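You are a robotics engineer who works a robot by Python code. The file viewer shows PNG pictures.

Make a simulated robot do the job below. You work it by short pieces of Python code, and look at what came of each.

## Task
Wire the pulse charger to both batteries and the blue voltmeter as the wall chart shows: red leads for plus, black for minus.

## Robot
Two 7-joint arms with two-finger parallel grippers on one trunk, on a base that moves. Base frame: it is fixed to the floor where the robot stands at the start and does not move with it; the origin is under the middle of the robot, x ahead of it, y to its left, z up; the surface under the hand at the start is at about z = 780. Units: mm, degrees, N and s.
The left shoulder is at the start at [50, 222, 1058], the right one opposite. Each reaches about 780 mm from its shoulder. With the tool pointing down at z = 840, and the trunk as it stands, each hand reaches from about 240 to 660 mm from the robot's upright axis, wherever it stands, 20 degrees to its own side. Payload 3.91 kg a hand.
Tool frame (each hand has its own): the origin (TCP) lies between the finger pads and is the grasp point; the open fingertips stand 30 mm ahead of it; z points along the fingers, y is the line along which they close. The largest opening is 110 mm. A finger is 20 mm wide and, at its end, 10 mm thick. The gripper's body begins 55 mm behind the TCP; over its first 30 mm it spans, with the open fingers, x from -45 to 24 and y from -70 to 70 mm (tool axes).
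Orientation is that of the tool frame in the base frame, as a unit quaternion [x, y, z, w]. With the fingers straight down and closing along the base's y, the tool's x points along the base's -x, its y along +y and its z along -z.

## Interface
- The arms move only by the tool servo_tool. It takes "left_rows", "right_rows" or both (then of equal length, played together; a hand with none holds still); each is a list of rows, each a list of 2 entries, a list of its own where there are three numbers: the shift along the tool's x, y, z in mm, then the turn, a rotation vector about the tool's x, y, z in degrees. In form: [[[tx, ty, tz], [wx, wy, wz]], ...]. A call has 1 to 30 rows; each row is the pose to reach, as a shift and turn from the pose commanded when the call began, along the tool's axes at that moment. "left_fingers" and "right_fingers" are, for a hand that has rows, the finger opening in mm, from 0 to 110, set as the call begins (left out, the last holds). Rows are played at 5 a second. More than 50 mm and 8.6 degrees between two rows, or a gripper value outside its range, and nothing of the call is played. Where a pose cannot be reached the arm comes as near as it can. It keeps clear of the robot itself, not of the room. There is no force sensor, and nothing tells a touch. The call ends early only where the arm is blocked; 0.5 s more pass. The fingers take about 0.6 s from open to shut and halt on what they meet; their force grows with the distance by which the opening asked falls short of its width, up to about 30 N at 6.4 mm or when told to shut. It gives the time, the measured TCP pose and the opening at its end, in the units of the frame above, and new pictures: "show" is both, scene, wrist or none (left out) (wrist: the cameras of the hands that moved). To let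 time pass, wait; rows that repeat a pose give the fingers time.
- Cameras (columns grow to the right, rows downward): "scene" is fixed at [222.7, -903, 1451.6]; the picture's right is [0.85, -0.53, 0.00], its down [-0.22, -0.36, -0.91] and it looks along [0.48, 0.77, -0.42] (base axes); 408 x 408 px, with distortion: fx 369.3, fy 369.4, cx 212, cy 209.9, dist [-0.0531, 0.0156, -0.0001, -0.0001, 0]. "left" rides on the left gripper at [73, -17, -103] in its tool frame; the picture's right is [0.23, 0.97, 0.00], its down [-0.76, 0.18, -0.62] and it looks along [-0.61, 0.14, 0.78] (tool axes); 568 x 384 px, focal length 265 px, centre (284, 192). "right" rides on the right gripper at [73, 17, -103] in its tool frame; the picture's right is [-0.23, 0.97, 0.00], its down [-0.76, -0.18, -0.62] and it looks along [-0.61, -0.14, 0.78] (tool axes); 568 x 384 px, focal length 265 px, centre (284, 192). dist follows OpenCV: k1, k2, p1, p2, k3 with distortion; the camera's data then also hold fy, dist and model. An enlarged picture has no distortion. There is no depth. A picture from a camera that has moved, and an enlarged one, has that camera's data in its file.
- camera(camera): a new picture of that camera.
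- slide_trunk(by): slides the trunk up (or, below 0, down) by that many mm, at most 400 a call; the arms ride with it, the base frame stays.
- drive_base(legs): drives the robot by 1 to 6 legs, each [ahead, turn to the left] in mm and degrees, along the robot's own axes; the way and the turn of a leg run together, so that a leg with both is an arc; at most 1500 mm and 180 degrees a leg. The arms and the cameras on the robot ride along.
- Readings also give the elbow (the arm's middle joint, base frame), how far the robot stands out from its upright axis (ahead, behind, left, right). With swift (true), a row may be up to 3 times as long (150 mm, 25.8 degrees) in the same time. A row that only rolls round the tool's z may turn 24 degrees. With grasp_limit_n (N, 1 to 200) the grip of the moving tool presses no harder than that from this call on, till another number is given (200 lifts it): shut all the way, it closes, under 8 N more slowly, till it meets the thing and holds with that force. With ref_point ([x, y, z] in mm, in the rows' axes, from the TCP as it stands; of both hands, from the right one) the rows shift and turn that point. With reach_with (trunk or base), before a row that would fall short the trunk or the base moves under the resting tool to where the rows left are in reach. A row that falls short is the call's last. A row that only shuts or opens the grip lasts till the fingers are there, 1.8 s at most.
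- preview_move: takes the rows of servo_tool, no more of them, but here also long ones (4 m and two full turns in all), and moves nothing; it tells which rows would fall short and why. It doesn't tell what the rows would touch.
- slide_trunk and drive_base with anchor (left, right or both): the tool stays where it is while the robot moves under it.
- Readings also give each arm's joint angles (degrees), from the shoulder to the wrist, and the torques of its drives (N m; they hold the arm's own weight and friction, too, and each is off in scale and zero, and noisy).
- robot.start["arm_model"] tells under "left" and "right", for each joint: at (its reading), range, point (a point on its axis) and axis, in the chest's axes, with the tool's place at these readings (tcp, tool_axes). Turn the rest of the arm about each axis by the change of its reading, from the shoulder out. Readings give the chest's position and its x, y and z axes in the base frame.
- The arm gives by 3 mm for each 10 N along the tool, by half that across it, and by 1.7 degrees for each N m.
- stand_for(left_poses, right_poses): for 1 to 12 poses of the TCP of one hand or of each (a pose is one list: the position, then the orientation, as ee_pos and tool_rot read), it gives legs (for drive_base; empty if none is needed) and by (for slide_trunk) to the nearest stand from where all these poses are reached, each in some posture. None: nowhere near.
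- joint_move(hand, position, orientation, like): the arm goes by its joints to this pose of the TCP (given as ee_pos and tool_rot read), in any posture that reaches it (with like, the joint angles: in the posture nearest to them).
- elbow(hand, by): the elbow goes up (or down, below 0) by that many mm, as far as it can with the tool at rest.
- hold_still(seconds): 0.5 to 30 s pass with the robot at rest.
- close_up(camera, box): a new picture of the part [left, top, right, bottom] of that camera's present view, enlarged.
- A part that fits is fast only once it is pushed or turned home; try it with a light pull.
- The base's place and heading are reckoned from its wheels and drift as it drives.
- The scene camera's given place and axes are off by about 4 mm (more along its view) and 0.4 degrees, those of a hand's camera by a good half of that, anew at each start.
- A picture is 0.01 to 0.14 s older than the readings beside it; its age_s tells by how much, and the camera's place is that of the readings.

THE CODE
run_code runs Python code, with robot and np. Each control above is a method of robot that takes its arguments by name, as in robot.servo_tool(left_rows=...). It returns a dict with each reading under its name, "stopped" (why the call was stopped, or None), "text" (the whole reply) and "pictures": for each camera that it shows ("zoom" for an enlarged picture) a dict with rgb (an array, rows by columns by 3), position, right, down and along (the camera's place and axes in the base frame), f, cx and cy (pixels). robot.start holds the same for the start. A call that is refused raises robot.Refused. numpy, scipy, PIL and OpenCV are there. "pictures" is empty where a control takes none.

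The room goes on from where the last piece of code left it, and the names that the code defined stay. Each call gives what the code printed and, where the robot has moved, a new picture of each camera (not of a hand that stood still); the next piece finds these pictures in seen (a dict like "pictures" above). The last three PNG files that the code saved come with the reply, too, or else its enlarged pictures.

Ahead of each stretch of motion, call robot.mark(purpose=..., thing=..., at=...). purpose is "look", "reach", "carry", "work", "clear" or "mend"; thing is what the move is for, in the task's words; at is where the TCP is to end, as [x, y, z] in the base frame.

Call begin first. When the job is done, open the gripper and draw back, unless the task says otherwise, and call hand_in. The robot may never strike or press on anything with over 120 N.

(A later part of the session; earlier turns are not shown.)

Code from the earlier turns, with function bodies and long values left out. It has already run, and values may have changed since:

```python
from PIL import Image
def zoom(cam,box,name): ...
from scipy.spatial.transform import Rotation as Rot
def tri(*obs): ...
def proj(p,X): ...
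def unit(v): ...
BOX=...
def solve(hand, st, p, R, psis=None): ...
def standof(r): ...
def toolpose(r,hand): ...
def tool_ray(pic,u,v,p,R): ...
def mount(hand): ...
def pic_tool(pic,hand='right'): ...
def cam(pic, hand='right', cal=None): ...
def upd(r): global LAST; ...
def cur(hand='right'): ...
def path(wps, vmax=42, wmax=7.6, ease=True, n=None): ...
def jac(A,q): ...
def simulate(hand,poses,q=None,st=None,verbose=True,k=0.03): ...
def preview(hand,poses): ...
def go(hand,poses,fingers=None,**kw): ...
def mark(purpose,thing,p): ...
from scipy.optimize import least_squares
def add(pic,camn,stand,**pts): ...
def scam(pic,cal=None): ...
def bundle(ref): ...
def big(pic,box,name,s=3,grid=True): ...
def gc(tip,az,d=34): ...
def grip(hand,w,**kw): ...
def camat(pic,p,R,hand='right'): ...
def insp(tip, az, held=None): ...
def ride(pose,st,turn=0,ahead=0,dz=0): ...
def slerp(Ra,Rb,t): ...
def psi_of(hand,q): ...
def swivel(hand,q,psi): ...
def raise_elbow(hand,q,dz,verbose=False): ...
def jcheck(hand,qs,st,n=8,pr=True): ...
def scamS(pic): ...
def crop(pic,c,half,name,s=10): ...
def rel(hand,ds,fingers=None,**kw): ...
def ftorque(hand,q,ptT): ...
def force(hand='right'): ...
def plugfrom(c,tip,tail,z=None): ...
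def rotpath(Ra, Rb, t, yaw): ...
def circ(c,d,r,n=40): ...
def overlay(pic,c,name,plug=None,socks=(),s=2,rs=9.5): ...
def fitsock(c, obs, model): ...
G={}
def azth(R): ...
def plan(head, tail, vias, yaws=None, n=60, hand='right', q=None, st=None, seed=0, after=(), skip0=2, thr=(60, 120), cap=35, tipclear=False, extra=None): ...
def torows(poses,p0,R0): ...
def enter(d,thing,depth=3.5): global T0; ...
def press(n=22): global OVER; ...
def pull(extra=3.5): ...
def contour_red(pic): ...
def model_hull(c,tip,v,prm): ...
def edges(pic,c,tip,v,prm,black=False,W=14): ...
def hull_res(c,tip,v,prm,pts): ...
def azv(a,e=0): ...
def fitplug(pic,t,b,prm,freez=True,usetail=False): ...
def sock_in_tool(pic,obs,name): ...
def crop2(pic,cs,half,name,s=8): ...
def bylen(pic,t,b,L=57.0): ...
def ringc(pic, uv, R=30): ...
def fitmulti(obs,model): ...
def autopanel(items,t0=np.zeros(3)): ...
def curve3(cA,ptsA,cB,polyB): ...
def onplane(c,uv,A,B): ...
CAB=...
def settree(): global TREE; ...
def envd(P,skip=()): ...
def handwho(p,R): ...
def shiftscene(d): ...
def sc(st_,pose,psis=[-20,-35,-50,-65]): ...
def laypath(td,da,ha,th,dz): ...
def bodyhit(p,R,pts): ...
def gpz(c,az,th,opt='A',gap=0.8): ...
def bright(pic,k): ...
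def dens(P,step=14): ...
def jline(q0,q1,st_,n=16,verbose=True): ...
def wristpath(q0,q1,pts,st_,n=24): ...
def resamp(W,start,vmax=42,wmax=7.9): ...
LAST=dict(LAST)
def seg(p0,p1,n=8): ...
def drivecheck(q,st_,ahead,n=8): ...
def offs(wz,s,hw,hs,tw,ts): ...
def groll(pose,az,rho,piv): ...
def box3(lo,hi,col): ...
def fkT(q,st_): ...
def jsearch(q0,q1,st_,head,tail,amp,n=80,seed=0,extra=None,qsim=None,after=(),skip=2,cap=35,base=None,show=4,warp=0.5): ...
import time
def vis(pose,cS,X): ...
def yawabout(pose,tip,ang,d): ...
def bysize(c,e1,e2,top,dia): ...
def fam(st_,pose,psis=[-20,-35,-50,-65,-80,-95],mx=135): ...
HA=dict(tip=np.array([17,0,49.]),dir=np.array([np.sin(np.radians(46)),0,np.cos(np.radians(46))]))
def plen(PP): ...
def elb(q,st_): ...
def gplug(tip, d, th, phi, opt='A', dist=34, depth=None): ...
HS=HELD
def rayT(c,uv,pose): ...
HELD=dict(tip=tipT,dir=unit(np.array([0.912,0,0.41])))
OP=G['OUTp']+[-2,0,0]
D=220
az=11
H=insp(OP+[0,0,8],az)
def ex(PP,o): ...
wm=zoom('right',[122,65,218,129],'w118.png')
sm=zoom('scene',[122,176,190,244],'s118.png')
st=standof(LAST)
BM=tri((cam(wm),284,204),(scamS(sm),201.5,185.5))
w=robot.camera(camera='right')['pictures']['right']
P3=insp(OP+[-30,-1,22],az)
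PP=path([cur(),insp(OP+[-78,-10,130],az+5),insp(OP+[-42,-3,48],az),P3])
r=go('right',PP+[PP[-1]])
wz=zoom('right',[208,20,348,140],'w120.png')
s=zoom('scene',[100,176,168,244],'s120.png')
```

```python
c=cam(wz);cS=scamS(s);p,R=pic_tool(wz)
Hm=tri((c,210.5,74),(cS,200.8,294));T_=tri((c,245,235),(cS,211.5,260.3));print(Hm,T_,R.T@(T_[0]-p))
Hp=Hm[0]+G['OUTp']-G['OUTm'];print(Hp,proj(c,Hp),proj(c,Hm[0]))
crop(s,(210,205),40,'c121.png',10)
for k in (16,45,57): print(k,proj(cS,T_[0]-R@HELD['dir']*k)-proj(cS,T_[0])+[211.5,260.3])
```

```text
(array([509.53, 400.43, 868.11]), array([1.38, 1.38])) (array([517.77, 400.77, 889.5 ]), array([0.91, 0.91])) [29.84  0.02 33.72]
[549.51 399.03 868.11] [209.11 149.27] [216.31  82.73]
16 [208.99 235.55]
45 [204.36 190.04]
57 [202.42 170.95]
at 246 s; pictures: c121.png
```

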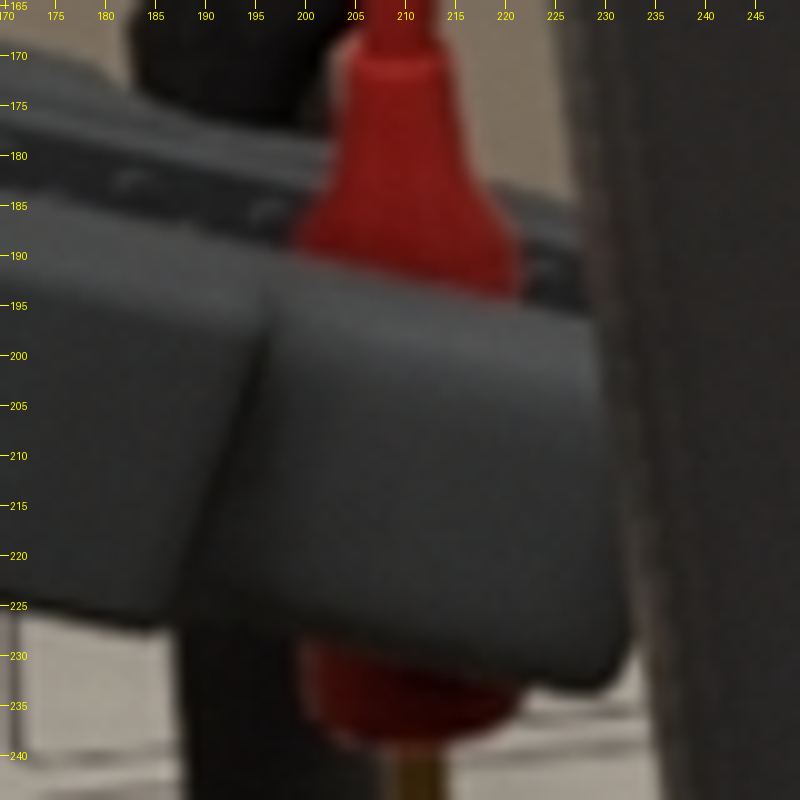

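```python
wr=zoom('right',[205,10,301,74],'w122.png');cr0=cam(wr);pr0=pic_tool(wr)
def alongray(c,uv,X):
    v=c['along']+c['right']*(uv[0]-c['cx'])/c['f']+c['down']*(uv[1]-c['cy'])/c['f'];return c['position']+v*((X-c['position'])@c['along'])
Hm1=alongray(c,(210.5,74),Hm[0]);T1=alongray(c,(245,235),T_[0]);Hp1=Hm1+G['OUTp']-G['OUTm'];print(Hm1,T1,Hp1,proj(c,Hp1))
HELD=dict(tip=R.T@(T1-p),dir=unit(np.array([0.939,0,0.344])));print(HELD)
dlt=cur()[0]-p;print(dlt)
H=insp(Hp1+dlt+[0,0,7],az);Hm_=insp(Hp1+dlt+[-10,0,17],az);PP=path([cur(),Hm_,H],vmax=16,wmax=3);o=simulate('right',PP+[(H[0]-[0,0,23],H[1])])
r=go('right',PP+[PP[-1]])
wh=zoom('right',[205,20,325,100],'w123.png');wz=zoom('right',[228,50,324,114],'w124.png')
```

```text
w122.png (384, 568, 3) {'position': array([481.7, 245.9, 905.7]), 'right': array([0.23, 0.95, 0.2 ]), 'down': array([-0.28, -0.14,  0.95]), 'along': array([ 0.93, -0.27,  0.24]), 'f': 1570.2, 'cx': 467.4, 'cy': 1079.5, 'age_s': 0.042}
[509.9  399.88 866.71] [518.   400.4  888.65] [549.87 398.48 866.71] [204.67 142.6 ]
{'tip': array([30.56, -0.38, 34.2 ]), 'dir': array([0.94, 0.  , 0.34])}
[0.12 0.41 1.31]
0 [507. 396. 931.] [  83.   18. -129.   62. -129.   97.  -43.] err 0 0 arm 97 hand 42 lim 18 [ 469.  179. 1181.]
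1 [517. 395. 926.] [  82.   18. -129.   61. -130.   97.  -42.] err 0 0 arm 89 hand 35 lim 18 [ 471.  177. 1175.]
2 [525. 395. 920.] [  81.   19. -129.   60. -132.   96.  -42.] err 0 0 arm 81 hand 29 lim 18 [ 473.  176. 1169.]
3 [529. 395. 915.] [  80.   19. -129.   59. -132.   95.  -43.] err 0 0 arm 77 hand 28 lim 18 [ 474.  175. 1166.]
4 [529. 395. 892.] [  76.   17. -129.   54. -133.   93.  -43.] err 0 0 arm 72 hand 21 lim 18 [ 464.  172. 1147.]
t 247.5 stop None at [529.2 394.1 915.8] err [ 0.4 -1.   0.3] 0.6 open 11.7 q [80.6, 18.4, -130.9, 59.4, -130.2, 94.6, -41.6] elb [ 473.  176. 1168.] chest z 1228.9
w123.png (384, 568, 3) {'position': array([510.3, 234.7, 882.9]), 'right': array([0.22, 0.95, 0.22]), 'down': array([-0.34, -0.13,  0.93]), 'along': array([ 0.92, -0.28,  0.29]), 'f': 1256.2, 'cx': 373.9, 'cy': 816.8, 'age_s': 0.044}
w124.png (384, 568, 3) {'position': array([510.3, 234.7, 882.9]), 'right': array([0.22, 0.95, 0.22]), 'down': array([-0.34, -0.13,  0.93]), 'along': array([ 0.92, -0.28,  0.29]), 'f': 1570.2, 'cx': 331.3, 'cy': 842.8, 'age_s': 0.044}
at 247 s; pictures: scene, right, w122.png, w123.png, w124.png
```

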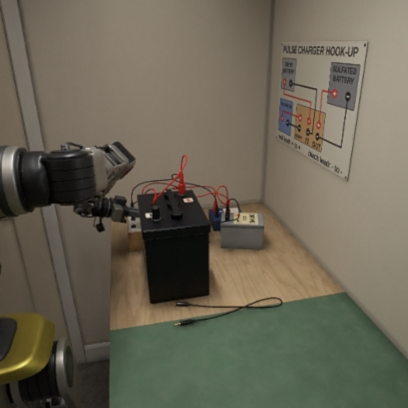

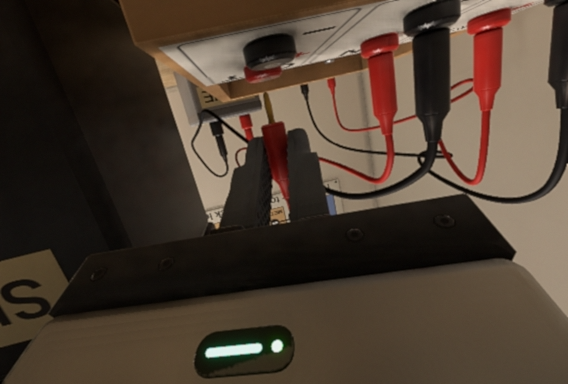

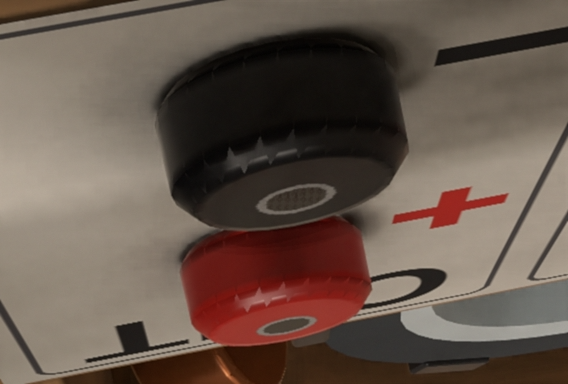

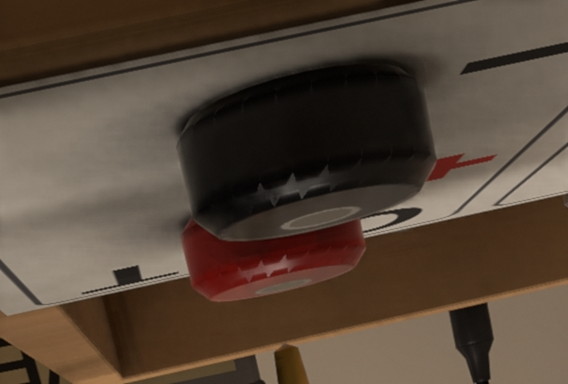

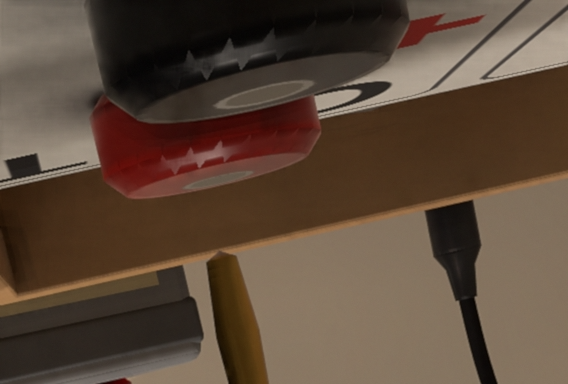

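```python
d0=(Hm1-cr0['position'])@cr0['along'];dia=np.hypot(236,52)*d0/cr0['f'];ch=cam(wh);cz=cam(wz);p,R=pic_tool(wz)
Hm2=bysize(ch,(192,217),(436,163),(321,218),dia);Hp2=Hm2+G['OUTp']-G['OUTm'];print(d0,dia,Hm2,Hm1,proj(ch,Hp2),proj(cz,Hp2))
Hp3=alongray(cz,(219,179.5),Hp2);tip=p+R@HELD['tip'];print(proj(cz,tip));tip=alongray(cz,(221.5,258),tip)
print(Hp3-tip,'kin',Hp1-tip,Hp1+dlt-(cur()[0]+cur()[1]@HELD['tip']))
```

```text
125.49608276137043 19.314417749479915 [507.86 401.21 868.37] [509.9  399.88 866.71] [282.7  287.38] [217.31 181.05]
[223.7  259.68]
[-1.68  1.2  -6.11] kin [ 0.34 -0.31 -7.68] [-0.07  0.85 -7.13]
at 247 s; pictures: none, as the robot has not moved
```

```python
wi=zoom('right',[345,25,465,155],'w125.png');Image.fromarray(c['rgb']).crop((400,0,568,340)).resize((504,1020),Image.BICUBIC).save('w126.png')
wf=zoom('right',[330,0,568,200],'w127.png')
```

```text
w125.png (384, 568, 3) {'position': array([510.3, 234.7, 882.9]), 'right': array([0.22, 0.95, 0.22]), 'down': array([-0.34, -0.13,  0.93]), 'along': array([ 0.92, -0.28,  0.29]), 'f': 783.9, 'cx': -73.4, 'cy': 493.3, 'age_s': 0.044}
w127.png (384, 568, 3) {'position': array([510.3, 234.7, 882.9]), 'right': array([0.22, 0.95, 0.22]), 'down': array([-0.34, -0.13,  0.93]), 'along': array([ 0.92, -0.28,  0.29]), 'f': 509.6, 'cx': 22.7, 'cy': 368.6, 'age_s': 0.044}
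at 247 s; pictures: w125.png, w126.png, w127.png
```

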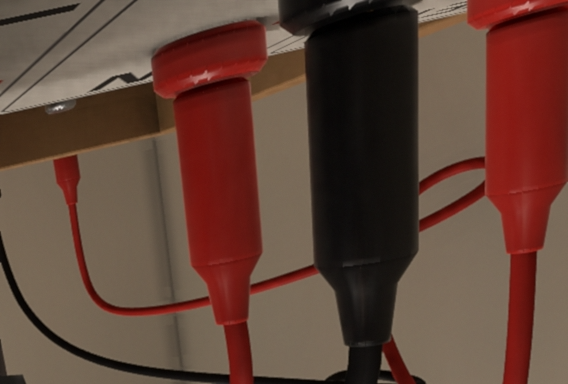

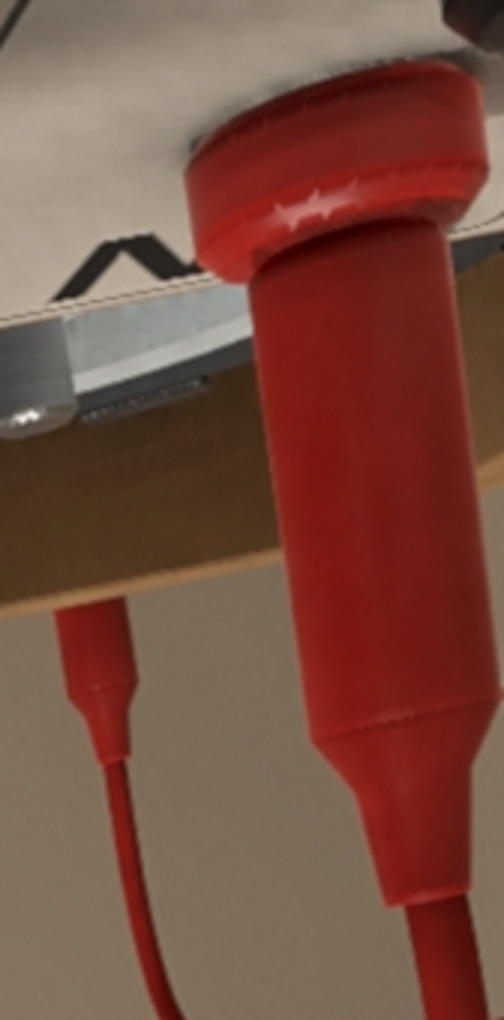

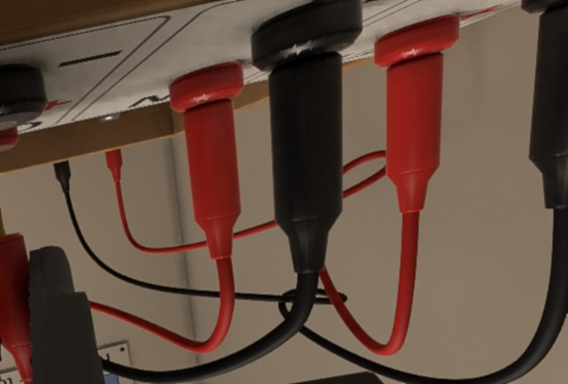

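```python
def rayat(c,uv,ab):
    v=unit(c['along']+c['right']*(uv[0]-c['cx'])/c['f']+c['down']*(uv[1]-c['cy'])/c['f']);k=((np.array(ab)-c['position'][:2])@v[:2])/(v[:2]@v[:2]);return c['position']+v*k
ip_=(Hm1+G['INp']-G['OUTm'])[:2];ci=cam(wi)
Xs=[alongray(cr0,(296,199),Hm1),alongray(cr0,(286,326),Hp1),rayat(c,(542.7,298.7),ip_),rayat(c,(515.7,84),ip_),rayat(c,(437.7,253.7),(835,518))];print(np.round(Xs,1),ip_)
obs=[(ch,(321,218)),(cz,(219,179.5)),(ci,(232,321)),(ci,(212,88)),(ci,(72,203))]
def f(x):
    Q=Rot.from_rotvec(np.radians(x[3:])).as_matrix();o_=ch['position']
    return np.concatenate([(proj(cc,o_+Q@(X-o_)+x[:3])-uv)*800/cc['f'] for X,(cc,uv) in zip(Xs,obs)]+[x[3:]*2,x[:3]*0.1])
so=least_squares(f,np.zeros(6));print(so.x.round(2),so.fun.round(1));Q=Rot.from_rotvec(np.radians(so.x[3:])).as_matrix();Hp4=ch['position']+Q@(Xs[1]-ch['position'])+so.x[:3];print(Hp4-tip)
```

```text
[[509.9 399.9 866.7]
 [549.9 398.5 866.8]
 [551.8 461.2 909. ]
 [551.6 461.6 867.2]
 [835.  518.  878.3]] [552.05 460.44]
[-0.52  1.45  1.58  0.09  0.1   0.01] [-0.  -0.1 -0.2 -0.1  0.5 -0.3 -0.2  0.6  0.  -0.1  0.2  0.2  0.  -0.1  0.1  0.2]
[-0.24  1.26 -6.28]
at 247 s; pictures: none, as the robot has not moved
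```

```python
r=enter([-0.4,1.2,-6.3],'red plug into charger OUT plus')
wz=zoom('right',[228,60,324,124],'w128.png')
```

```text
t 248.3 stop None moved [-1.   1.8 -7.8] at [528.1 395.9 908. ] open 11.7 tq [10.78, -0.43, 3.38, -1.47, -0.45, 0.42, 0.09]
F 0.4
w128.png (384, 568, 3) {'position': array([509.9, 235.3, 874.4]), 'right': array([0.22, 0.95, 0.22]), 'down': array([-0.34, -0.13,  0.93]), 'along': array([ 0.91, -0.27,  0.3 ]), 'f': 1570.2, 'cx': 331.3, 'cy': 783.7, 'age_s': 0.029}
at 248 s; pictures: scene, right, w128.png
```

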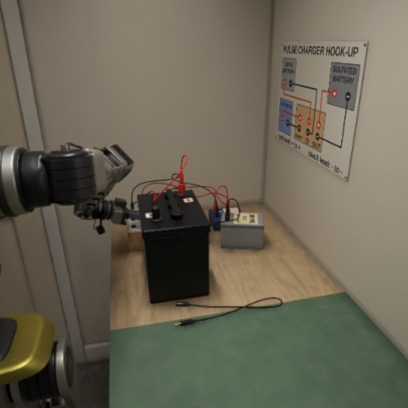

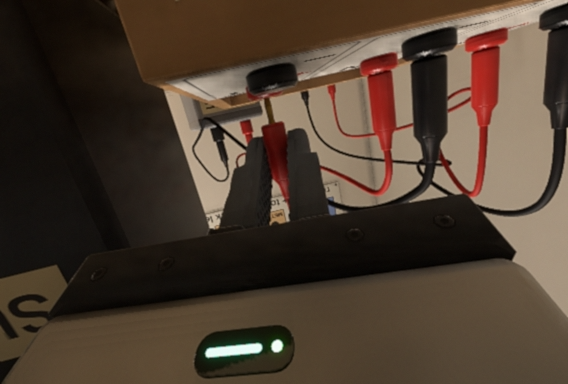

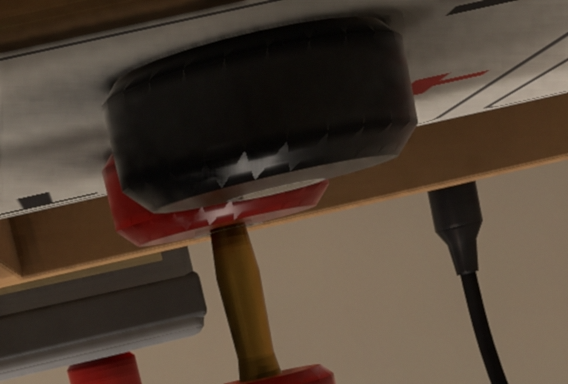

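```python
r=press(22.5)
wz=zoom('right',[228,85,324,149],'w129.png')
r=pull(3)
wz=zoom('right',[228,85,324,149],'w130.png')
s=zoom('scene',[110,140,230,260],'s130.png');sM=zoom('scene',[160,260,300,340],'s131.png')
```

```text
t 249.3 stop None moved [ -0.1  -0.8 -14.2] at [528.1 395.1 893.8] open 11.7 tq [4.43, -1.15, 2.94, 0.02, 0.77, -2.18, 0.13]
F 12.8 over 8.299999999999955
w129.png (384, 568, 3) {'position': array([511.1, 236.5, 858.7]), 'right': array([0.22, 0.95, 0.22]), 'down': array([-0.36, -0.13,  0.93]), 'along': array([ 0.91, -0.28,  0.31]), 'f': 1570.2, 'cx': 331.3, 'cy': 635.8, 'age_s': 0.047}
t 249.9 stop None moved [ 0.8 -0.4 -0.5] at [528.8 394.8 893.3] open 11.7 tq [11.76, 0.87, 3.48, -1.86, -0.44, 0.83, -0.02]
F -1.6
w130.png (384, 568, 3) {'position': array([510.5, 234.6, 861.2]), 'right': array([0.22, 0.95, 0.22]), 'down': array([-0.34, -0.13,  0.93]), 'along': array([ 0.92, -0.27,  0.29]), 'f': 1570.2, 'cx': 331.3, 'cy': 635.8, 'age_s': 0.032}
s130.png (408, 408, 3) {'position': array([ 222.7, -903. , 1451.6]), 'right': array([ 0.85, -0.53,  0.  ]), 'down': array([-0.22, -0.36, -0.91]), 'along': array([ 0.48,  0.77, -0.42]), 'f': 1248.9, 'cx': 346.9, 'cy': 237.6, 'age_s': 0.05}
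s131.png (408, 408, 3) {'position': array([ 222.7, -903. , 1451.6]), 'right': array([ 0.85, -0.53,  0.  ]), 'down': array([-0.22, -0.36, -0.91]), 'along': array([ 0.48,  0.77, -0.42]), 'f': 1067.3, 'cx': 151.2, 'cy': -58.4, 'age_s': 0.05}
at 250 s; pictures: scene, right, w130.png, s130.png, s131.png
```

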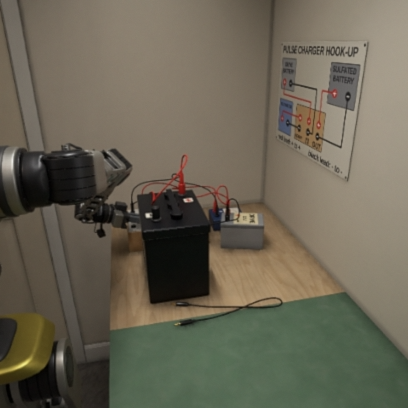

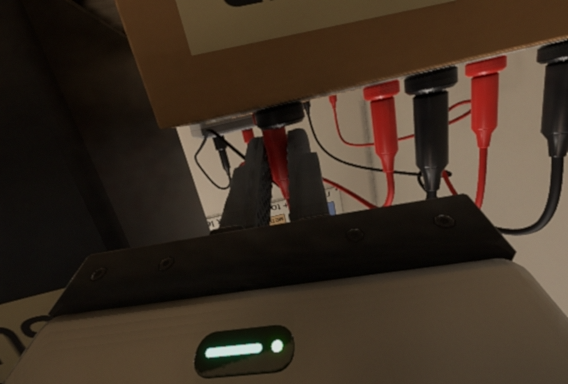

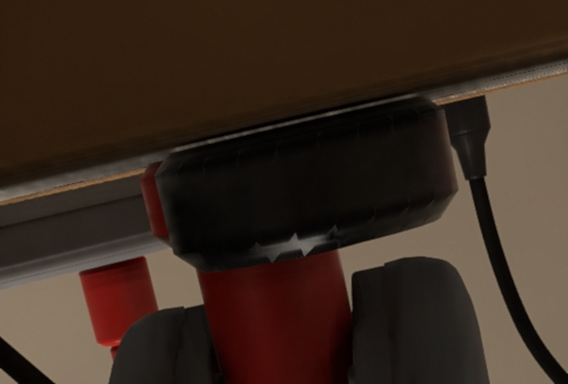

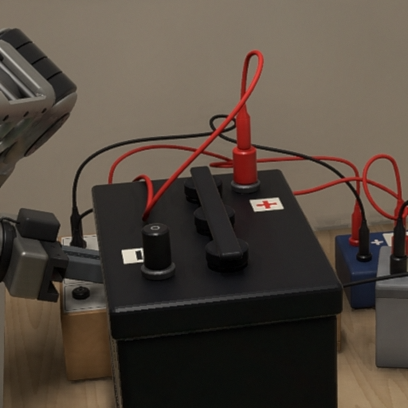

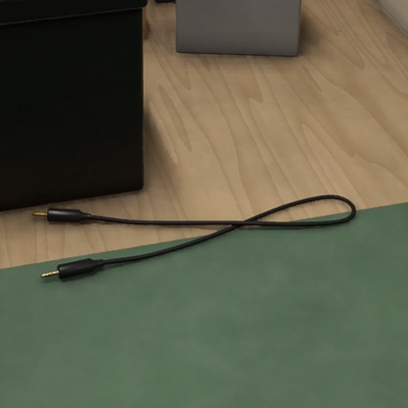

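```python
cM=scamS(sM);print(plugfrom(cM,(32,213),(91,217)),plugfrom(cM,(42,276),(103,262)))
CAB['5']=dens([[665,268,1058],[665,268,1125],[665,245,1160],[660,205,1140],[600,215,1070],[555,250,1012],[548,320,1015],[548,370,1000],[550,401,950],[550,401,870]]);settree()
BOX['pm']=([552,93,1000],[583,124,1059],0);BMp=BM[0].copy()
st=standof(LAST);c4=gc([580,-40],183)
def fams(st_,pose,psis=[-25,-50,-75],mx=135):
    return [(int(x[1]),x[2].round().astype(int).tolist(),round(x[4])) for x in solve('right',st_,*pose,psis=psis) if x[3]>5 and x[2][0]<mx]
for th in (46,60):
    g=gpz(c4,183,th,'A');print(th,handwho(*g))
    for b in (-150,-250,-350,-420): print('  ',b,fams((169,b,90,st[3]),g))
for az in (0,20,40):
    pz=insp(BMp+[0,0,-15],az,HA);print('BIG-',az,handwho(*pz))
    for b in (-350,-420): print('  ',b,fams((169,b,90,st[3]),pz,psis=[-60,-80]))
```

```text
(array([586.69,  48.94]), np.float64(159.88120441620825), np.float64(57.698819059680076)) (array([582.68, -39.87]), np.float64(-175.49076489221818), np.float64(56.704599130214525))
46 [(32, 'table', 45), (44, 'big', 13)]
   -150 [(-75, [-56, 55, 26, 82, 110, -82, 45], 61), (-75, [-56, 55, 26, 82, -70, 82, -135], 61)]
   -250 [(-50, [-15, 81, -36, 73, -38, 67, -140], 61), (-75, [-31, 67, 0, 73, 118, -78, 50], 61), (-75, [-31, 67, 0, 73, -62, 78, -130], 61), (-50, [-15, 81, -36, 73, 142, -66, 40], 61)]
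   -350 [(-50, [50, 70, -99, 56, -29, 72, -139], 61), (-75, [19, 67, -48, 56, 127, -79, 50], 61), (-75, [19, 67, -48, 56, -53, 79, -130], 61), (-50, [50, 70, -99, 56, 151, -72, 41], 61)]
   -420 [(-50, [56, 55, -106, 31, -24, 82, -140], 61), (-75, [44, 55, -73, 31, 132, -86, 46], 61), (-75, [44, 55, -73, 31, -48, 86, -134], 61), (-25, [65, 51, -137, 31, 2, 81, -146], 61), (-50, [56, 55, -106, 31, 156, -82, 40], 61)]
60 [(39, 'table', 45), (44, 'big', 14)]
   -150 [(-25, [42, 100, -113, 98, -35, 37, -147], 45), (-25, [42, 100, -113, 98, 145, -37, 33], 45)]
   -250 [(-75, [-47, 68, 14, 90, 105, -66, 64], 45), (-75, [-47, 68, 14, 90, -75, 66, -116], 45), (-25, [-58, 102, -11, 90, -21, 39, -145], 45)]
   -350 [(-50, [68, 77, -118, 75, 138, -53, 55], 45), (-50, [68, 77, -118, 75, -42, 53, -125], 45), (-75, [9, 74, -40, 75, 113, -66, 66], 45), (-75, [9, 74, -40, 75, -67, 66, -114], 45)]
   -420 [(-50, [70, 64, -119, 58, -35, 60, -126], 45), (-75, [42, 65, -72, 58, 119, -69, 63], 45), (-75, [42, 65, -72, 58, -61, 69, -117], 45), (-50, [70, 64, -119, 58, 145, -60, 54], 45)]
BIG- 0 [(44, 'pm', 51), (83, 'lid', 49)]
   -350 [(-60, [120, 43, -133, 100, 78, -101, 139], 167), (-60, [120, 43, -133, 100, -102, 101, -41], 167), (-60, [-60, 137, 47, 100, 78, -101, 139], 167), (-60, [-60, 137, 47, 100, -102, 101, -41], 167)]
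   -420 [(-60, [111, 35, -127, 79, 76, -99, 128], 168), (-60, [111, 35, -127, 79, -104, 99, -52], 168)]
BIG- 20 [(45, 'pm', 49), (83, 'lid', 49)]
   -350 [(-60, [-53, 131, 41, 114, 68, -92, 129], 167), (-60, [-53, 131, 41, 114, -112, 92, -51], 167), (-80, [104, 58, -109, 114, 56, -107, 121], 161), (-80, [104, 58, -109, 114, -124, 107, -59], 161), (-60, [128, 49, -139, 114, 68, -92, 129], 167), (-60, [128, 49, -139, 114, -112, 92, -51], 167)]
   -420 [(-60, [118, 42, -132, 96, 68, -88, 121], 167), (-60, [118, 42, -132, 96, -112, 88, -59], 167), (-80, [100, 49, -105, 96, 54, -102, 114], 164), (-80, [100, 49, -105, 96, -126, 102, -66], 164)]
BIG- 40 [(48, 'pm', 49), (83, 'lid', 49)]
   -350 [(-60, [-41, 124, 29, 124, 57, -79, 117], 166), (-60, [-41, 124, 29, 124, -123, 79, -63], 166), (-80, [112, 68, -117, 124, 49, -93, 106], 166), (-80, [112, 68, -117, 124, -131, 93, -74], 166)]
   -420 [(-80, [104, 59, -109, 108, 49, -89, 101], 166), (-80, [104, 59, -109, 108, -131, 89, -79], 166), (-60, [-53, 130, 40, 108, 59, -75, 111], 166), (-60, [-53, 130, 40, 108, -121, 75, -69], 166), (-60, [127, 50, -140, 108, 59, -75, 111], 166), (-60, [127, 50, -140, 108, -121, 75, -69], 166)]
at 250 s; pictures: none, as the robot has not moved
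```

```python
p,R=cur();RET=path([(p,R),(p-R[:,2]*24+[0,0,3],R),(p-R[:,2]*66+[0,0,22],R)],vmax=26);o=simulate('right',RET);D=-210;print(drivecheck(o[-1][0],st,D))
mark('clear','red plug in charger OUT plus',RET[-1][0]);r=grip('right',26);r=go('right',RET)
wz=zoom('right',[200,0,420,150],'w132.png')
st=standof(LAST);q0=np.array(LAST['right_joint angles'],float);h,st2=ride(cur(),st,ahead=D)
g=gpz(gc([579.5,-42],184.5),184.5,46,'A',gap=1.2);pre=(g[0]-g[1][:,2]*40+[0,0,12],g[1])
sol=[x for x in solve('right',st2,*pre,psis=[-45,-60]) if x[2][0]<130 and x[3]>5 and x[2][5]>0]
for x in sol: print('  ',x[1],x[2].round(),round(x[3]),round(x[4]))
HELD=dict(tip=np.array([0,0,30.]),dir=HS['dir'])
t0=time.time();res=jsearch(q0,sol[-1][2],st2,[h],[pre],np.array([40,35,40,50,30,25,25]),n=240,qsim=q0,after=path([pre,g]),extra=lambda PP,o:-0.04*plen(PP),skip=0,cap=40,warp=0.7);print(time.time()-t0)
PP=res[0][1];o=simulate('right',PP,st=st2,verbose=2)
```

```text
0 [515. 392. 900.] [  78.   16. -130.   57. -131.   95.  -41.] err 0 0 arm 82 hand 28 lim 17 [ 461.  176. 1155.]
1 [495. 388. 913.] [  80.   15. -129.   60. -130.   99.  -40.] err 0 0 arm 96 hand 48 lim 16 [ 457.  179. 1164.]
2 [476. 384. 930.] [  82.   15. -128.   63. -129.  102.  -40.] err 0 0 arm 107 hand 61 lim 13 [ 454.  182. 1174.]
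3 [468. 383. 938.] [  83.   14. -127.   65. -128.  104.  -40.] err 0 0 arm 112 hand 64 lim 11 [ 453.  183. 1180.]
[101.  59.]
open 25.5 [529.49 395.32 895.3 ] None
t 251.9 stop None at [467.1 383.2 937. ] err [-1.   0.4 -1.3] 0.3 open 25.5 q [81.6, 14.1, -126.6, 63.7, -129.3, 103.6, -40.1] elb [ 452.  183. 1179.] chest z 1231.5
w132.png (384, 568, 3) {'position': array([448.2, 244.4, 905.9]), 'right': array([0.21, 0.95, 0.21]), 'down': array([-0.34, -0.13,  0.93]), 'along': array([ 0.91, -0.27,  0.3 ]), 'f': 679.4, 'cx': 217.4, 'cy': 491.5, 'age_s': 0.051}
   -60 [  48.   71.  -87.   51.  -38.   81. -135.] 34 70
   -45 [  67.   69. -118.   51.  -23.   78. -141.] 29 70
76 {'N': 26, 'arm': 49, 'hand': 46, 'tip': 48, 'lim': 10, 'err': np.float64(0.0), 'psi': -58, 'q': [43.0, 67.0, -87.0, 51.0, -36.0, 76.0, -136.0]}
75 {'N': 26, 'arm': 52, 'hand': 44, 'tip': 46, 'lim': 10, 'err': np.float64(0.0), 'psi': -59, 'q': [42.0, 67.0, -85.0, 51.0, -37.0, 76.0, -136.0]}
74 {'N': 28, 'arm': 43, 'hand': 43, 'tip': 62, 'lim': 8, 'err': np.float64(0.0), 'psi': -57, 'q': [45.0, 67.0, -89.0, 51.0, -35.0, 75.0, -137.0]}
72 {'N': 27, 'arm': 40, 'hand': 40, 'tip': 62, 'lim': 8, 'err': np.float64(0.0), 'psi': -57, 'q': [44.0, 67.0, -88.0, 51.0, -36.0, 75.0, -137.0]}
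47.162546157836914
0 [462. 160. 926.] [  81.   14. -125.   64. -126.  104.  -40.] err 0 0 arm 119 hand 69 lim 11 [ 452.  -29. 1173.]
2 [448. 115. 893.] [  78.   17. -120.   66. -116.  105.  -40.] err 0 0 arm 109 hand 86 lim 10 [ 461.  -34. 1161.]
4 [434.  68. 869.] [  75.   20. -115.   68. -106.  105.  -39.] err 0 0 arm 95 hand 81 lim 10 [ 477.  -41. 1150.]
6 [422.  19. 853.] [  72.   24. -112.   72.  -95.  104.  -38.] err 0 0 arm 80 hand 64 lim 11 [ 499.  -52. 1140.]
8 [409. -31. 848.] [  69.   30. -109.   77.  -85.  102.  -38.] err 0 0 arm 60 hand 59 lim 13 [ 526.  -68. 1131.]
10 [398. -86. 850.] [  66.   39. -106.   87.  -76.   96.  -37.] err 0 0 arm 51 hand 61 lim 19 [ 567.  -97. 1127.]
12 [ 389. -136.  863.] [  62.   50. -103.   97.  -69.   89.  -39.] err 0 0 arm 54 hand 67 lim 26 [ 608. -136. 1129.]
14 [ 387. -175.  893.] [ 58.  63. -99. 109. -62.  81. -44.] err 0 0 arm 63 hand 63 lim 34 [ 649. -188. 1147.]
16 [ 396. -191.  921.] [ 54.  76. -96. 116. -54.  73. -55.] err 0 0 arm 85 hand 85 lim 28 [ 677. -244. 1177.]
18 [ 439. -166.  914.] [ 51.  83. -94. 109. -45.  70. -76.] err 0 0 arm 93 hand 93 lim 35 [ 686. -274. 1196.]
20 [ 501. -122.  882.] [ 48.  81. -93.  92. -39.  72. -97.] err 0 0 arm 75 hand 75 lim 43 [ 684. -267. 1187.]
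22 [567. -82. 856.] [  47.   77.  -91.   74.  -37.   76. -115.] err 0 0 arm 56 hand 56 lim 39 [ 678. -251. 1171.]
24 [638. -44. 850.] [  48.   72.  -88.   56.  -37.   80. -131.] err 0 0 arm 63 hand 46 lim 35 [ 670. -234. 1158.]
25 [655. -36. 850.] [  48.   71.  -87.   51.  -38.   81. -135.] err 0 0 arm 70 hand 43 lim 34 [ 668. -229. 1155.]
at 252 s; pictures: scene, right, w132.png
```

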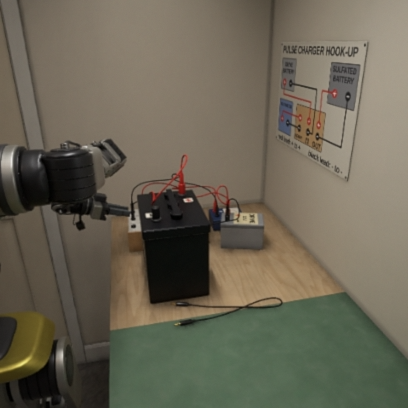

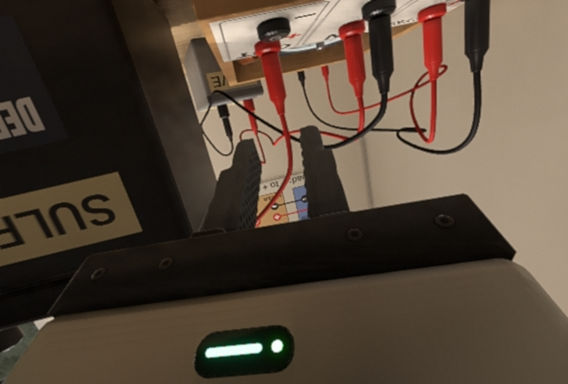

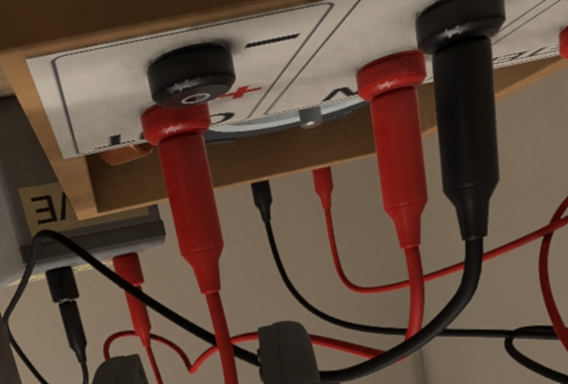

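```python
print(plen(PP))
res2=jsearch(q0,sol[-1][2],st2,[h],[pre],np.array([40,35,40,50,30,25,25]),n=300,qsim=q0,after=path([pre,g]),extra=lambda PP,o:-0.12*plen(PP),skip=0,cap=35,warp=0.7,base=res[0][2],seed=3)
PP=res2[0][1];print(plen(PP));o=simulate('right',PP,st=st2,verbose=2)
```

```text
725.6779754109452
36 {'N': 20, 'arm': 34, 'hand': 34, 'tip': 63, 'lim': 12, 'err': np.float64(0.0), 'psi': -52, 'q': [50.0, 67.0, -99.0, 51.0, -30.0, 74.0, -139.0]}
34 {'N': 20, 'arm': 40, 'hand': 40, 'tip': 56, 'lim': 12, 'err': np.float64(0.0), 'psi': -51, 'q': [52.0, 67.0, -101.0, 51.0, -29.0, 74.0, -139.0]}
33 {'N': 21, 'arm': 32, 'hand': 32, 'tip': 48, 'lim': 12, 'err': np.float64(0.0), 'psi': -54, 'q': [48.0, 67.0, -95.0, 51.0, -32.0, 74.0, -138.0]}
29 {'N': 20, 'arm': 44, 'hand': 25, 'tip': 42, 'lim': 12, 'err': np.float64(0.0), 'psi': -52, 'q': [50.0, 67.0, -98.0, 51.0, -30.0, 74.0, -139.0]}
502.48405455887075
0 [463. 161. 924.] [  81.   15. -125.   65. -127.  103.  -39.] err 0 0 arm 117 hand 69 lim 12 [ 455.  -29. 1174.]
2 [452. 119. 891.] [  79.   20. -119.   72. -119.  101.  -36.] err 0 0 arm 104 hand 80 lim 14 [ 480.  -37. 1168.]
4 [446.  76. 879.] [  79.   28. -114.   81. -110.   98.  -33.] err 0 0 arm 89 hand 83 lim 17 [ 518.  -52. 1170.]
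6 [443.  32. 879.] [  78.   40. -109.   94. -104.   92.  -29.] err 0 0 arm 79 hand 65 lim 23 [ 570.  -82. 1176.]
8 [451. -11. 903.] [  79.   56. -105.  109. -100.   85.  -27.] err 0 0 arm 83 hand 44 lim 30 [ 628. -136. 1191.]
10 [479. -66. 945.] [  81.   77. -101.  123.  -93.   79.  -35.] err 0 0 arm 109 hand 62 lim 21 [ 679. -233. 1214.]
12 [506. -95. 943.] [  78.   86. -101.  117.  -78.   77.  -57.] err 0 0 arm 96 hand 71 lim 27 [ 688. -275. 1219.]
14 [530. -95. 918.] [  73.   84. -103.  101.  -62.   77.  -80.] err 0 0 arm 58 hand 58 lim 38 [ 687. -269. 1212.]
16 [576. -74. 880.] [  65.   78. -104.   79.  -44.   77. -108.] err 0 0 arm 34 hand 34 lim 38 [ 680. -246. 1193.]
18 [640. -43. 853.] [  57.   72. -101.   56.  -34.   79. -133.] err 0 0 arm 60 hand 44 lim 36 [ 670. -226. 1169.]
19 [655. -36. 850.] [  56.   71.  -99.   51.  -32.   80. -137.] err 0 0 arm 70 hand 43 lim 35 [ 667. -221. 1163.]
at 252 s; pictures: none, as the robot has not moved
```

```python
PP=res2[1][1]
mark('reach','last black lead',g[0])
r=upd(robot.drive_base(legs=[[D,0]]));st=standof(LAST);print(r['stopped'],st,cur()[0])
dlt=cur()[0]-h[0];N=len(PP);PP2=[(p+dlt*max(0,1-(i+1)/8),R) for i,(p,R) in enumerate(PP)]
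o=simulate('right',PP2,verbose=0);mc=min(min(x[3],x[4]) for x in o);pv=preview('right',PP2);print(pv,mc)
if 'every row' in pv and mc>28:
    r=go('right',PP2+[PP2[-1]],fingers=28)
    wz=zoom('right',[200,60,380,180],'w133.png');c=cam(wz);overlay(wz,c,'w133.png',(np.array([579.5,-42,787]),np.array([np.cos(np.radians(184.5)),np.sin(np.radians(184.5)),0])))
```

```text
None (np.float64(168.85208298950644), np.float64(-362.9281665427813), np.float64(89.83699373742115), np.float64(1231.4)) [467.76 174.46 938.  ]
every row is in reach 39.59054817680621
t 259.0 stop None at [654.6 -35.8 849.5] err [-0.1  0.3 -0.8] 0.3 open 28.5 q [60.3, 71.0, -106.7, 51.5, -29.0, 78.9, -138.4] elb [ 666. -218. 1166.] chest z 1228.2
w133.png (384, 568, 3) {'position': array([ 628.4, -235.2,  976.2]), 'right': array([ 0.41,  0.9 , -0.16]), 'down': array([ 0.9 , -0.42, -0.08]), 'along': array([-0.14, -0.11, -0.98]), 'f': 837.5, 'cx': 265.1, 'cy': 419.2, 'age_s': 0.047}
at 259 s; pictures: scene, right, left, w133.png
```

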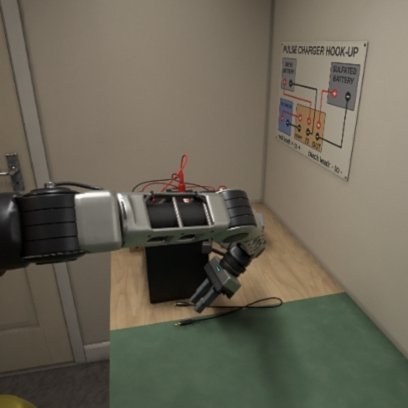

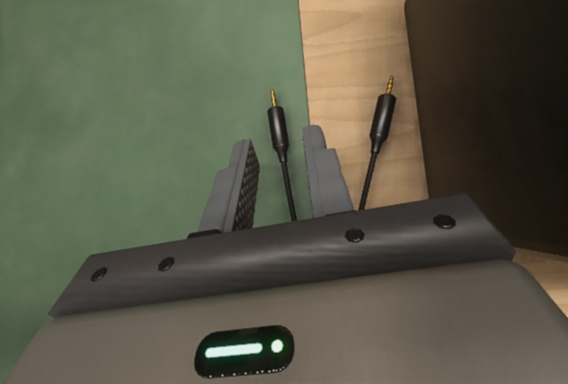

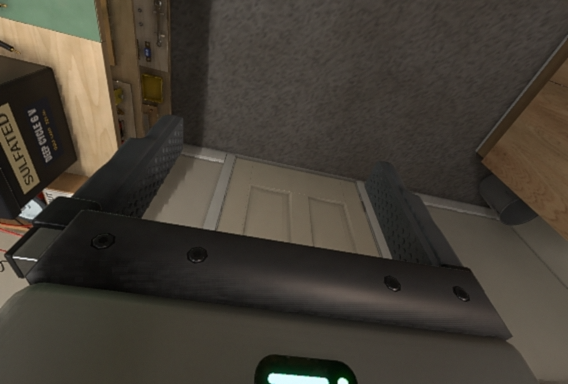

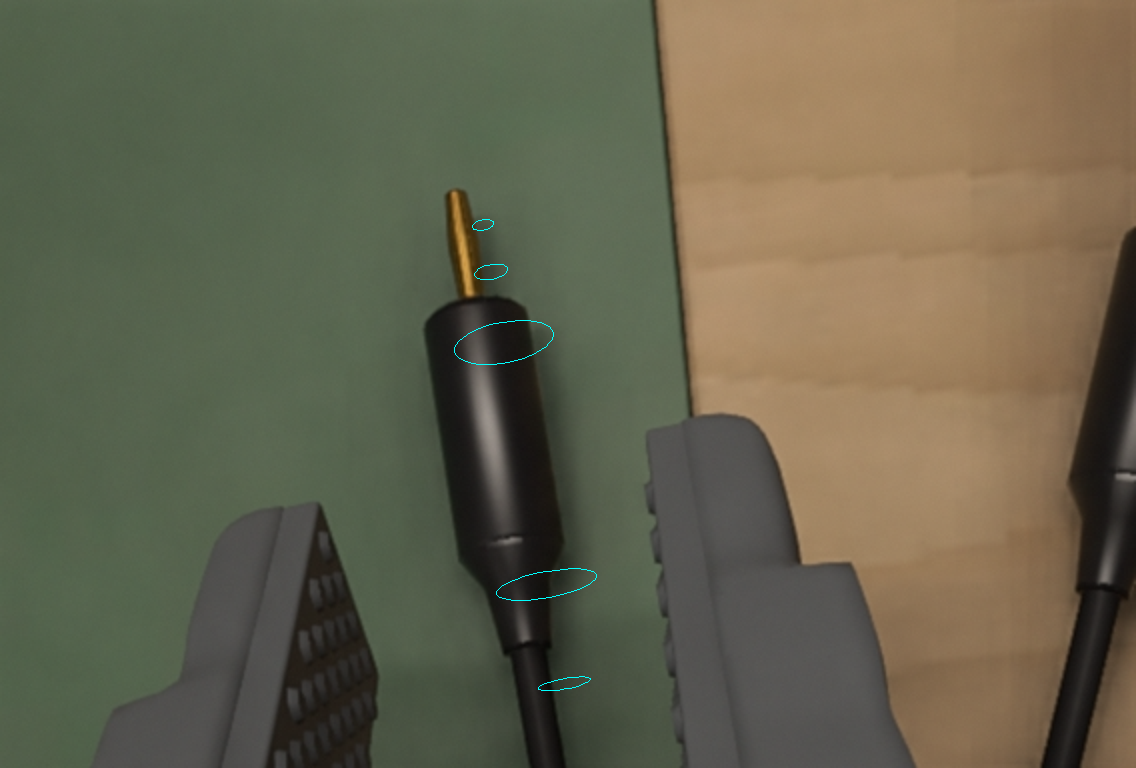

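```python
tp,az_,L=plugfrom(c,(227.5,95.5),(263,323.5),z=786.3);print(tp,az_,L,bylen(wz,(227.5,95.5),(263,323.5)),pic_tool(wz)[0],cur()[0])
g=gpz(gc(tp,az_,34),az_,46,'A',gap=1.2);print(g[0],handwho(*g))
mark('reach','last black lead',g[0])
r=go('right',path([cur(),(g[0]-g[1][:,2]*12+[0,0,5],g[1]),g],vmax=22))
wz=zoom('right',[200,90,380,210],'w134.png');c0=c
```

```text
[574.48 -45.01] -176.5870709342168 57.01511574925498 (array([574.5 , -45.  , 786.35]), array([631.4 , -41.61, 786.35]), np.float64(65.0335344981255), array([ 11.86,  -4.18, 101.76]), array([-29.17,  -4.98,  62.21])) [653.15 -35.   851.38] [654.64 -35.76 849.5 ]
[622.04 -42.17 809.53] [(33, 'table', 45), (48, 'big', 13)]
t 260.3 stop None at [620.8 -42.  811.2] err [-1.2  0.2  1.7] 0.5 open 28.5 q [54.9, 68.8, -106.2, 55.5, -26.7, 70.9, -139.0] elb [ 662. -216. 1154.] chest z 1228.2
w134.png (384, 568, 3) {'position': array([ 594.6, -229.4,  937. ]), 'right': array([ 0.41,  0.9 , -0.16]), 'down': array([ 0.9 , -0.43, -0.08]), 'along': array([-0.14, -0.11, -0.98]), 'f': 837.5, 'cx': 265.1, 'cy': 324.5, 'age_s': 0.032}
at 260 s; pictures: scene, right, w134.png
```

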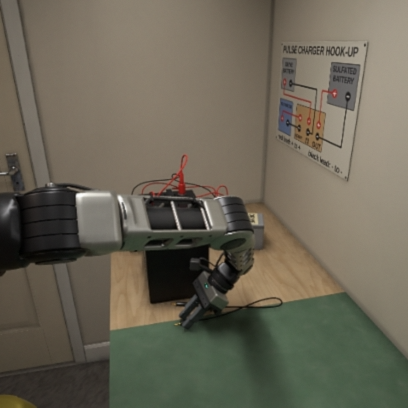

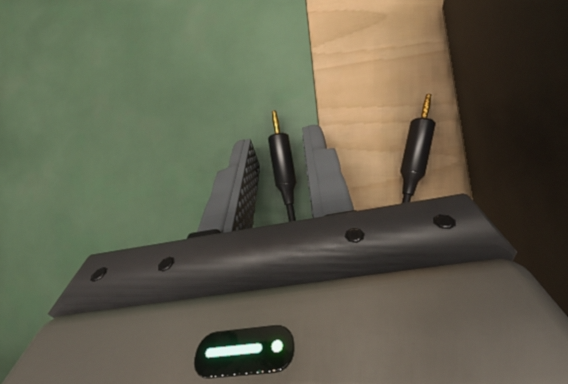

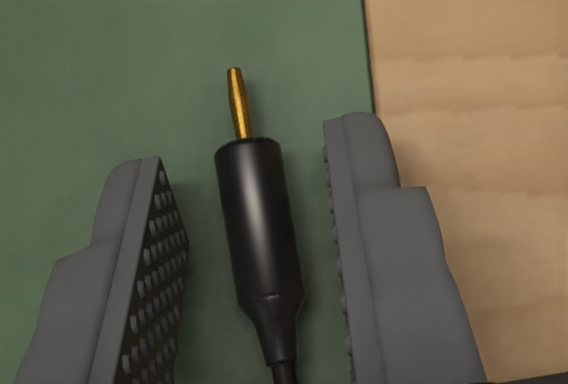

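```python
bl=bylen(wz,(234,69),(281.5,361));print(bl)
r=grip('right',0)
wz=zoom('right',[228,70,324,134],'w135.png')
HELD=dict(tip=bl[3]*[1,0,1]+[0,-0.4,0],dir=unit(np.array([0.72,0,0.694])));print(HELD)
st=standof(LAST);BP=BMp+[-2,-1,0];az=22
H=insp(BP+[0,0,8],az);P3=insp(BP+[-6,-16,30],az)
LP=[(cur()[0]+[2,-1,18],cur()[1]),(cur()[0]+[6,-6,50],cur()[1])];ql=simulate('right',LP,verbose=0)[-1][0]
sol=[x for x in solve('right',st,*P3,psis=[-60,-70,-80]) if 0<x[2][0]<140 and x[3]>4 and x[2][5]>0]
for x in sol: print('  ',x[1],x[2].round(),round(x[3]),round(x[4]))
q1=[x for x in sol if x[1]==-70][0][2]
res=jsearch(ql,q1,st,[cur()]+LP,[P3],np.array([50,35,40,35,30,20,20]),n=200,skip=2,after=path([P3,H,(H[0]-[0,0,25],H[1])]),extra=lambda PP,o:-0.06*plen(PP),cap=40)
PP=res[0][1];o=simulate('right',PP,verbose=2)
for p_,R_ in PP[::2]: print((p_+R_@HELD['tip']).round(),(-R_@HELD['dir']).round(2),R_[:,2].round(2))
```

```text
(array([573.81, -43.95, 785.76]), array([630.71, -40.55, 785.76]), np.float64(26.435896995229427), array([14.28, -0.53, 50.54]), array([-26.72,  -0.91,  10.95]))
open 11.5 [621.03 -42.   811.2 ] None
w135.png (384, 568, 3) {'position': array([ 594.8, -229.5,  936.9]), 'right': array([ 0.41,  0.9 , -0.16]), 'down': array([ 0.9 , -0.43, -0.08]), 'along': array([-0.14, -0.11, -0.98]), 'f': 1570.2, 'cx': 331.3, 'cy': 724.5, 'age_s': 0.05}
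{'tip': array([14.28, -0.4 , 50.54]), 'dir': array([0.72, 0.  , 0.69])}
   -70 [ 125.   54. -126.  116. -113.  102.  -58.] 13 211
   -60 [ 135.   48. -139.  116. -107.   94.  -55.] 8 211
   -80 [ 112.   58. -109.  116. -119.  109.  -61.] 6 205
69 {'N': 17, 'arm': 77, 'hand': 41, 'tip': 43, 'lim': 3, 'err': np.float64(0.0), 'psi': -80, 'q': [104.0, 57.0, -109.0, 112.0, -125.0, 105.0, -60.0]}
69 {'N': 17, 'arm': 76, 'hand': 40, 'tip': 44, 'lim': 3, 'err': np.float64(0.0), 'psi': -80, 'q': [104.0, 57.0, -109.0, 112.0, -125.0, 105.0, -60.0]}
66 {'N': 16, 'arm': 75, 'hand': 46, 'tip': 32, 'lim': 2, 'err': np.float64(0.0), 'psi': -81, 'q': [102.0, 57.0, -106.0, 112.0, -126.0, 106.0, -61.0]}
66 {'N': 17, 'arm': 62, 'hand': 34, 'tip': 44, 'lim': 2, 'err': np.float64(0.0), 'psi': -78, 'q': [106.0, 56.0, -111.0, 112.0, -124.0, 104.0, -60.0]}
0 [624. -44. 836.] [  58.   74. -105.   62.  -30.   71. -135.] err 0 0 arm 60 hand 49 lim 37 [ 672. -230. 1170.]
2 [678. -42. 886.] [  67.   79. -103.   61.  -43.   79. -132.] err 0 0 arm 77 hand 41 lim 36 [ 680. -244. 1193.]
4 [747. -40. 931.] [  75.   80. -101.   55.  -60.   87. -132.] err 0 0 arm 121 hand 52 lim 28 [ 681. -245. 1206.]
6 [798. -36. 991.] [  86.   79.  -98.   53.  -80.   95. -129.] err 0 0 arm 167 hand 82 lim 20 [ 681. -240. 1221.]
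8 [ 794.   -1. 1048.] [  96.   76.  -97.   61.  -98.  101. -118.] err 0 0 arm 164 hand 90 lim 14 [ 677. -225. 1235.]
10 [ 745.   48. 1091.] [ 101.   72.  -98.   74. -108.  105. -104.] err 0 0 arm 123 hand 88 lim 10 [ 669. -203. 1247.]
12 [ 674.   82. 1118.] [ 104.   67.  -99.   88. -114.  108.  -89.] err 0 0 arm 146 hand 61 lim 7 [ 658. -181. 1258.]
14 [ 593.   91. 1131.] [ 106.   62. -101.  103. -118.  110.  -74.] err 0 0 arm 182 hand 74 lim 5 [ 646. -161. 1268.]
16 [ 534.   81. 1133.] [ 108.   58. -104.  116. -121.  112.  -63.] err 0 0 arm 203 hand 89 lim 3 [ 635. -147. 1276.]
[579. -47. 810.] [1.   0.07 0.  ] [-0.69 -0.05 -0.72]
[636. -48. 854.] [0.98 0.13 0.13] [-0.59 -0.08 -0.8 ]
[714. -49. 891.] [0.92 0.2  0.33] [-0.4  -0.13 -0.91]
[777. -49. 945.] [0.81 0.27 0.53] [-0.16 -0.2  -0.97]
[785. -17. 999.] [0.63 0.32 0.7 ] [ 0.1  -0.25 -0.96]
[ 749.   34. 1041.] [0.43 0.31 0.85] [ 0.34 -0.2  -0.92]
[ 689.   74. 1068.] [0.23 0.24 0.94] [ 0.52 -0.07 -0.85]
[ 615.   93. 1083.] [0.08 0.11 0.99] [ 0.64  0.11 -0.76]
[ 559.   90. 1088.] [0. 0. 1.] [ 0.67  0.27 -0.69]
at 261 s; pictures: scene, right, w135.png
```

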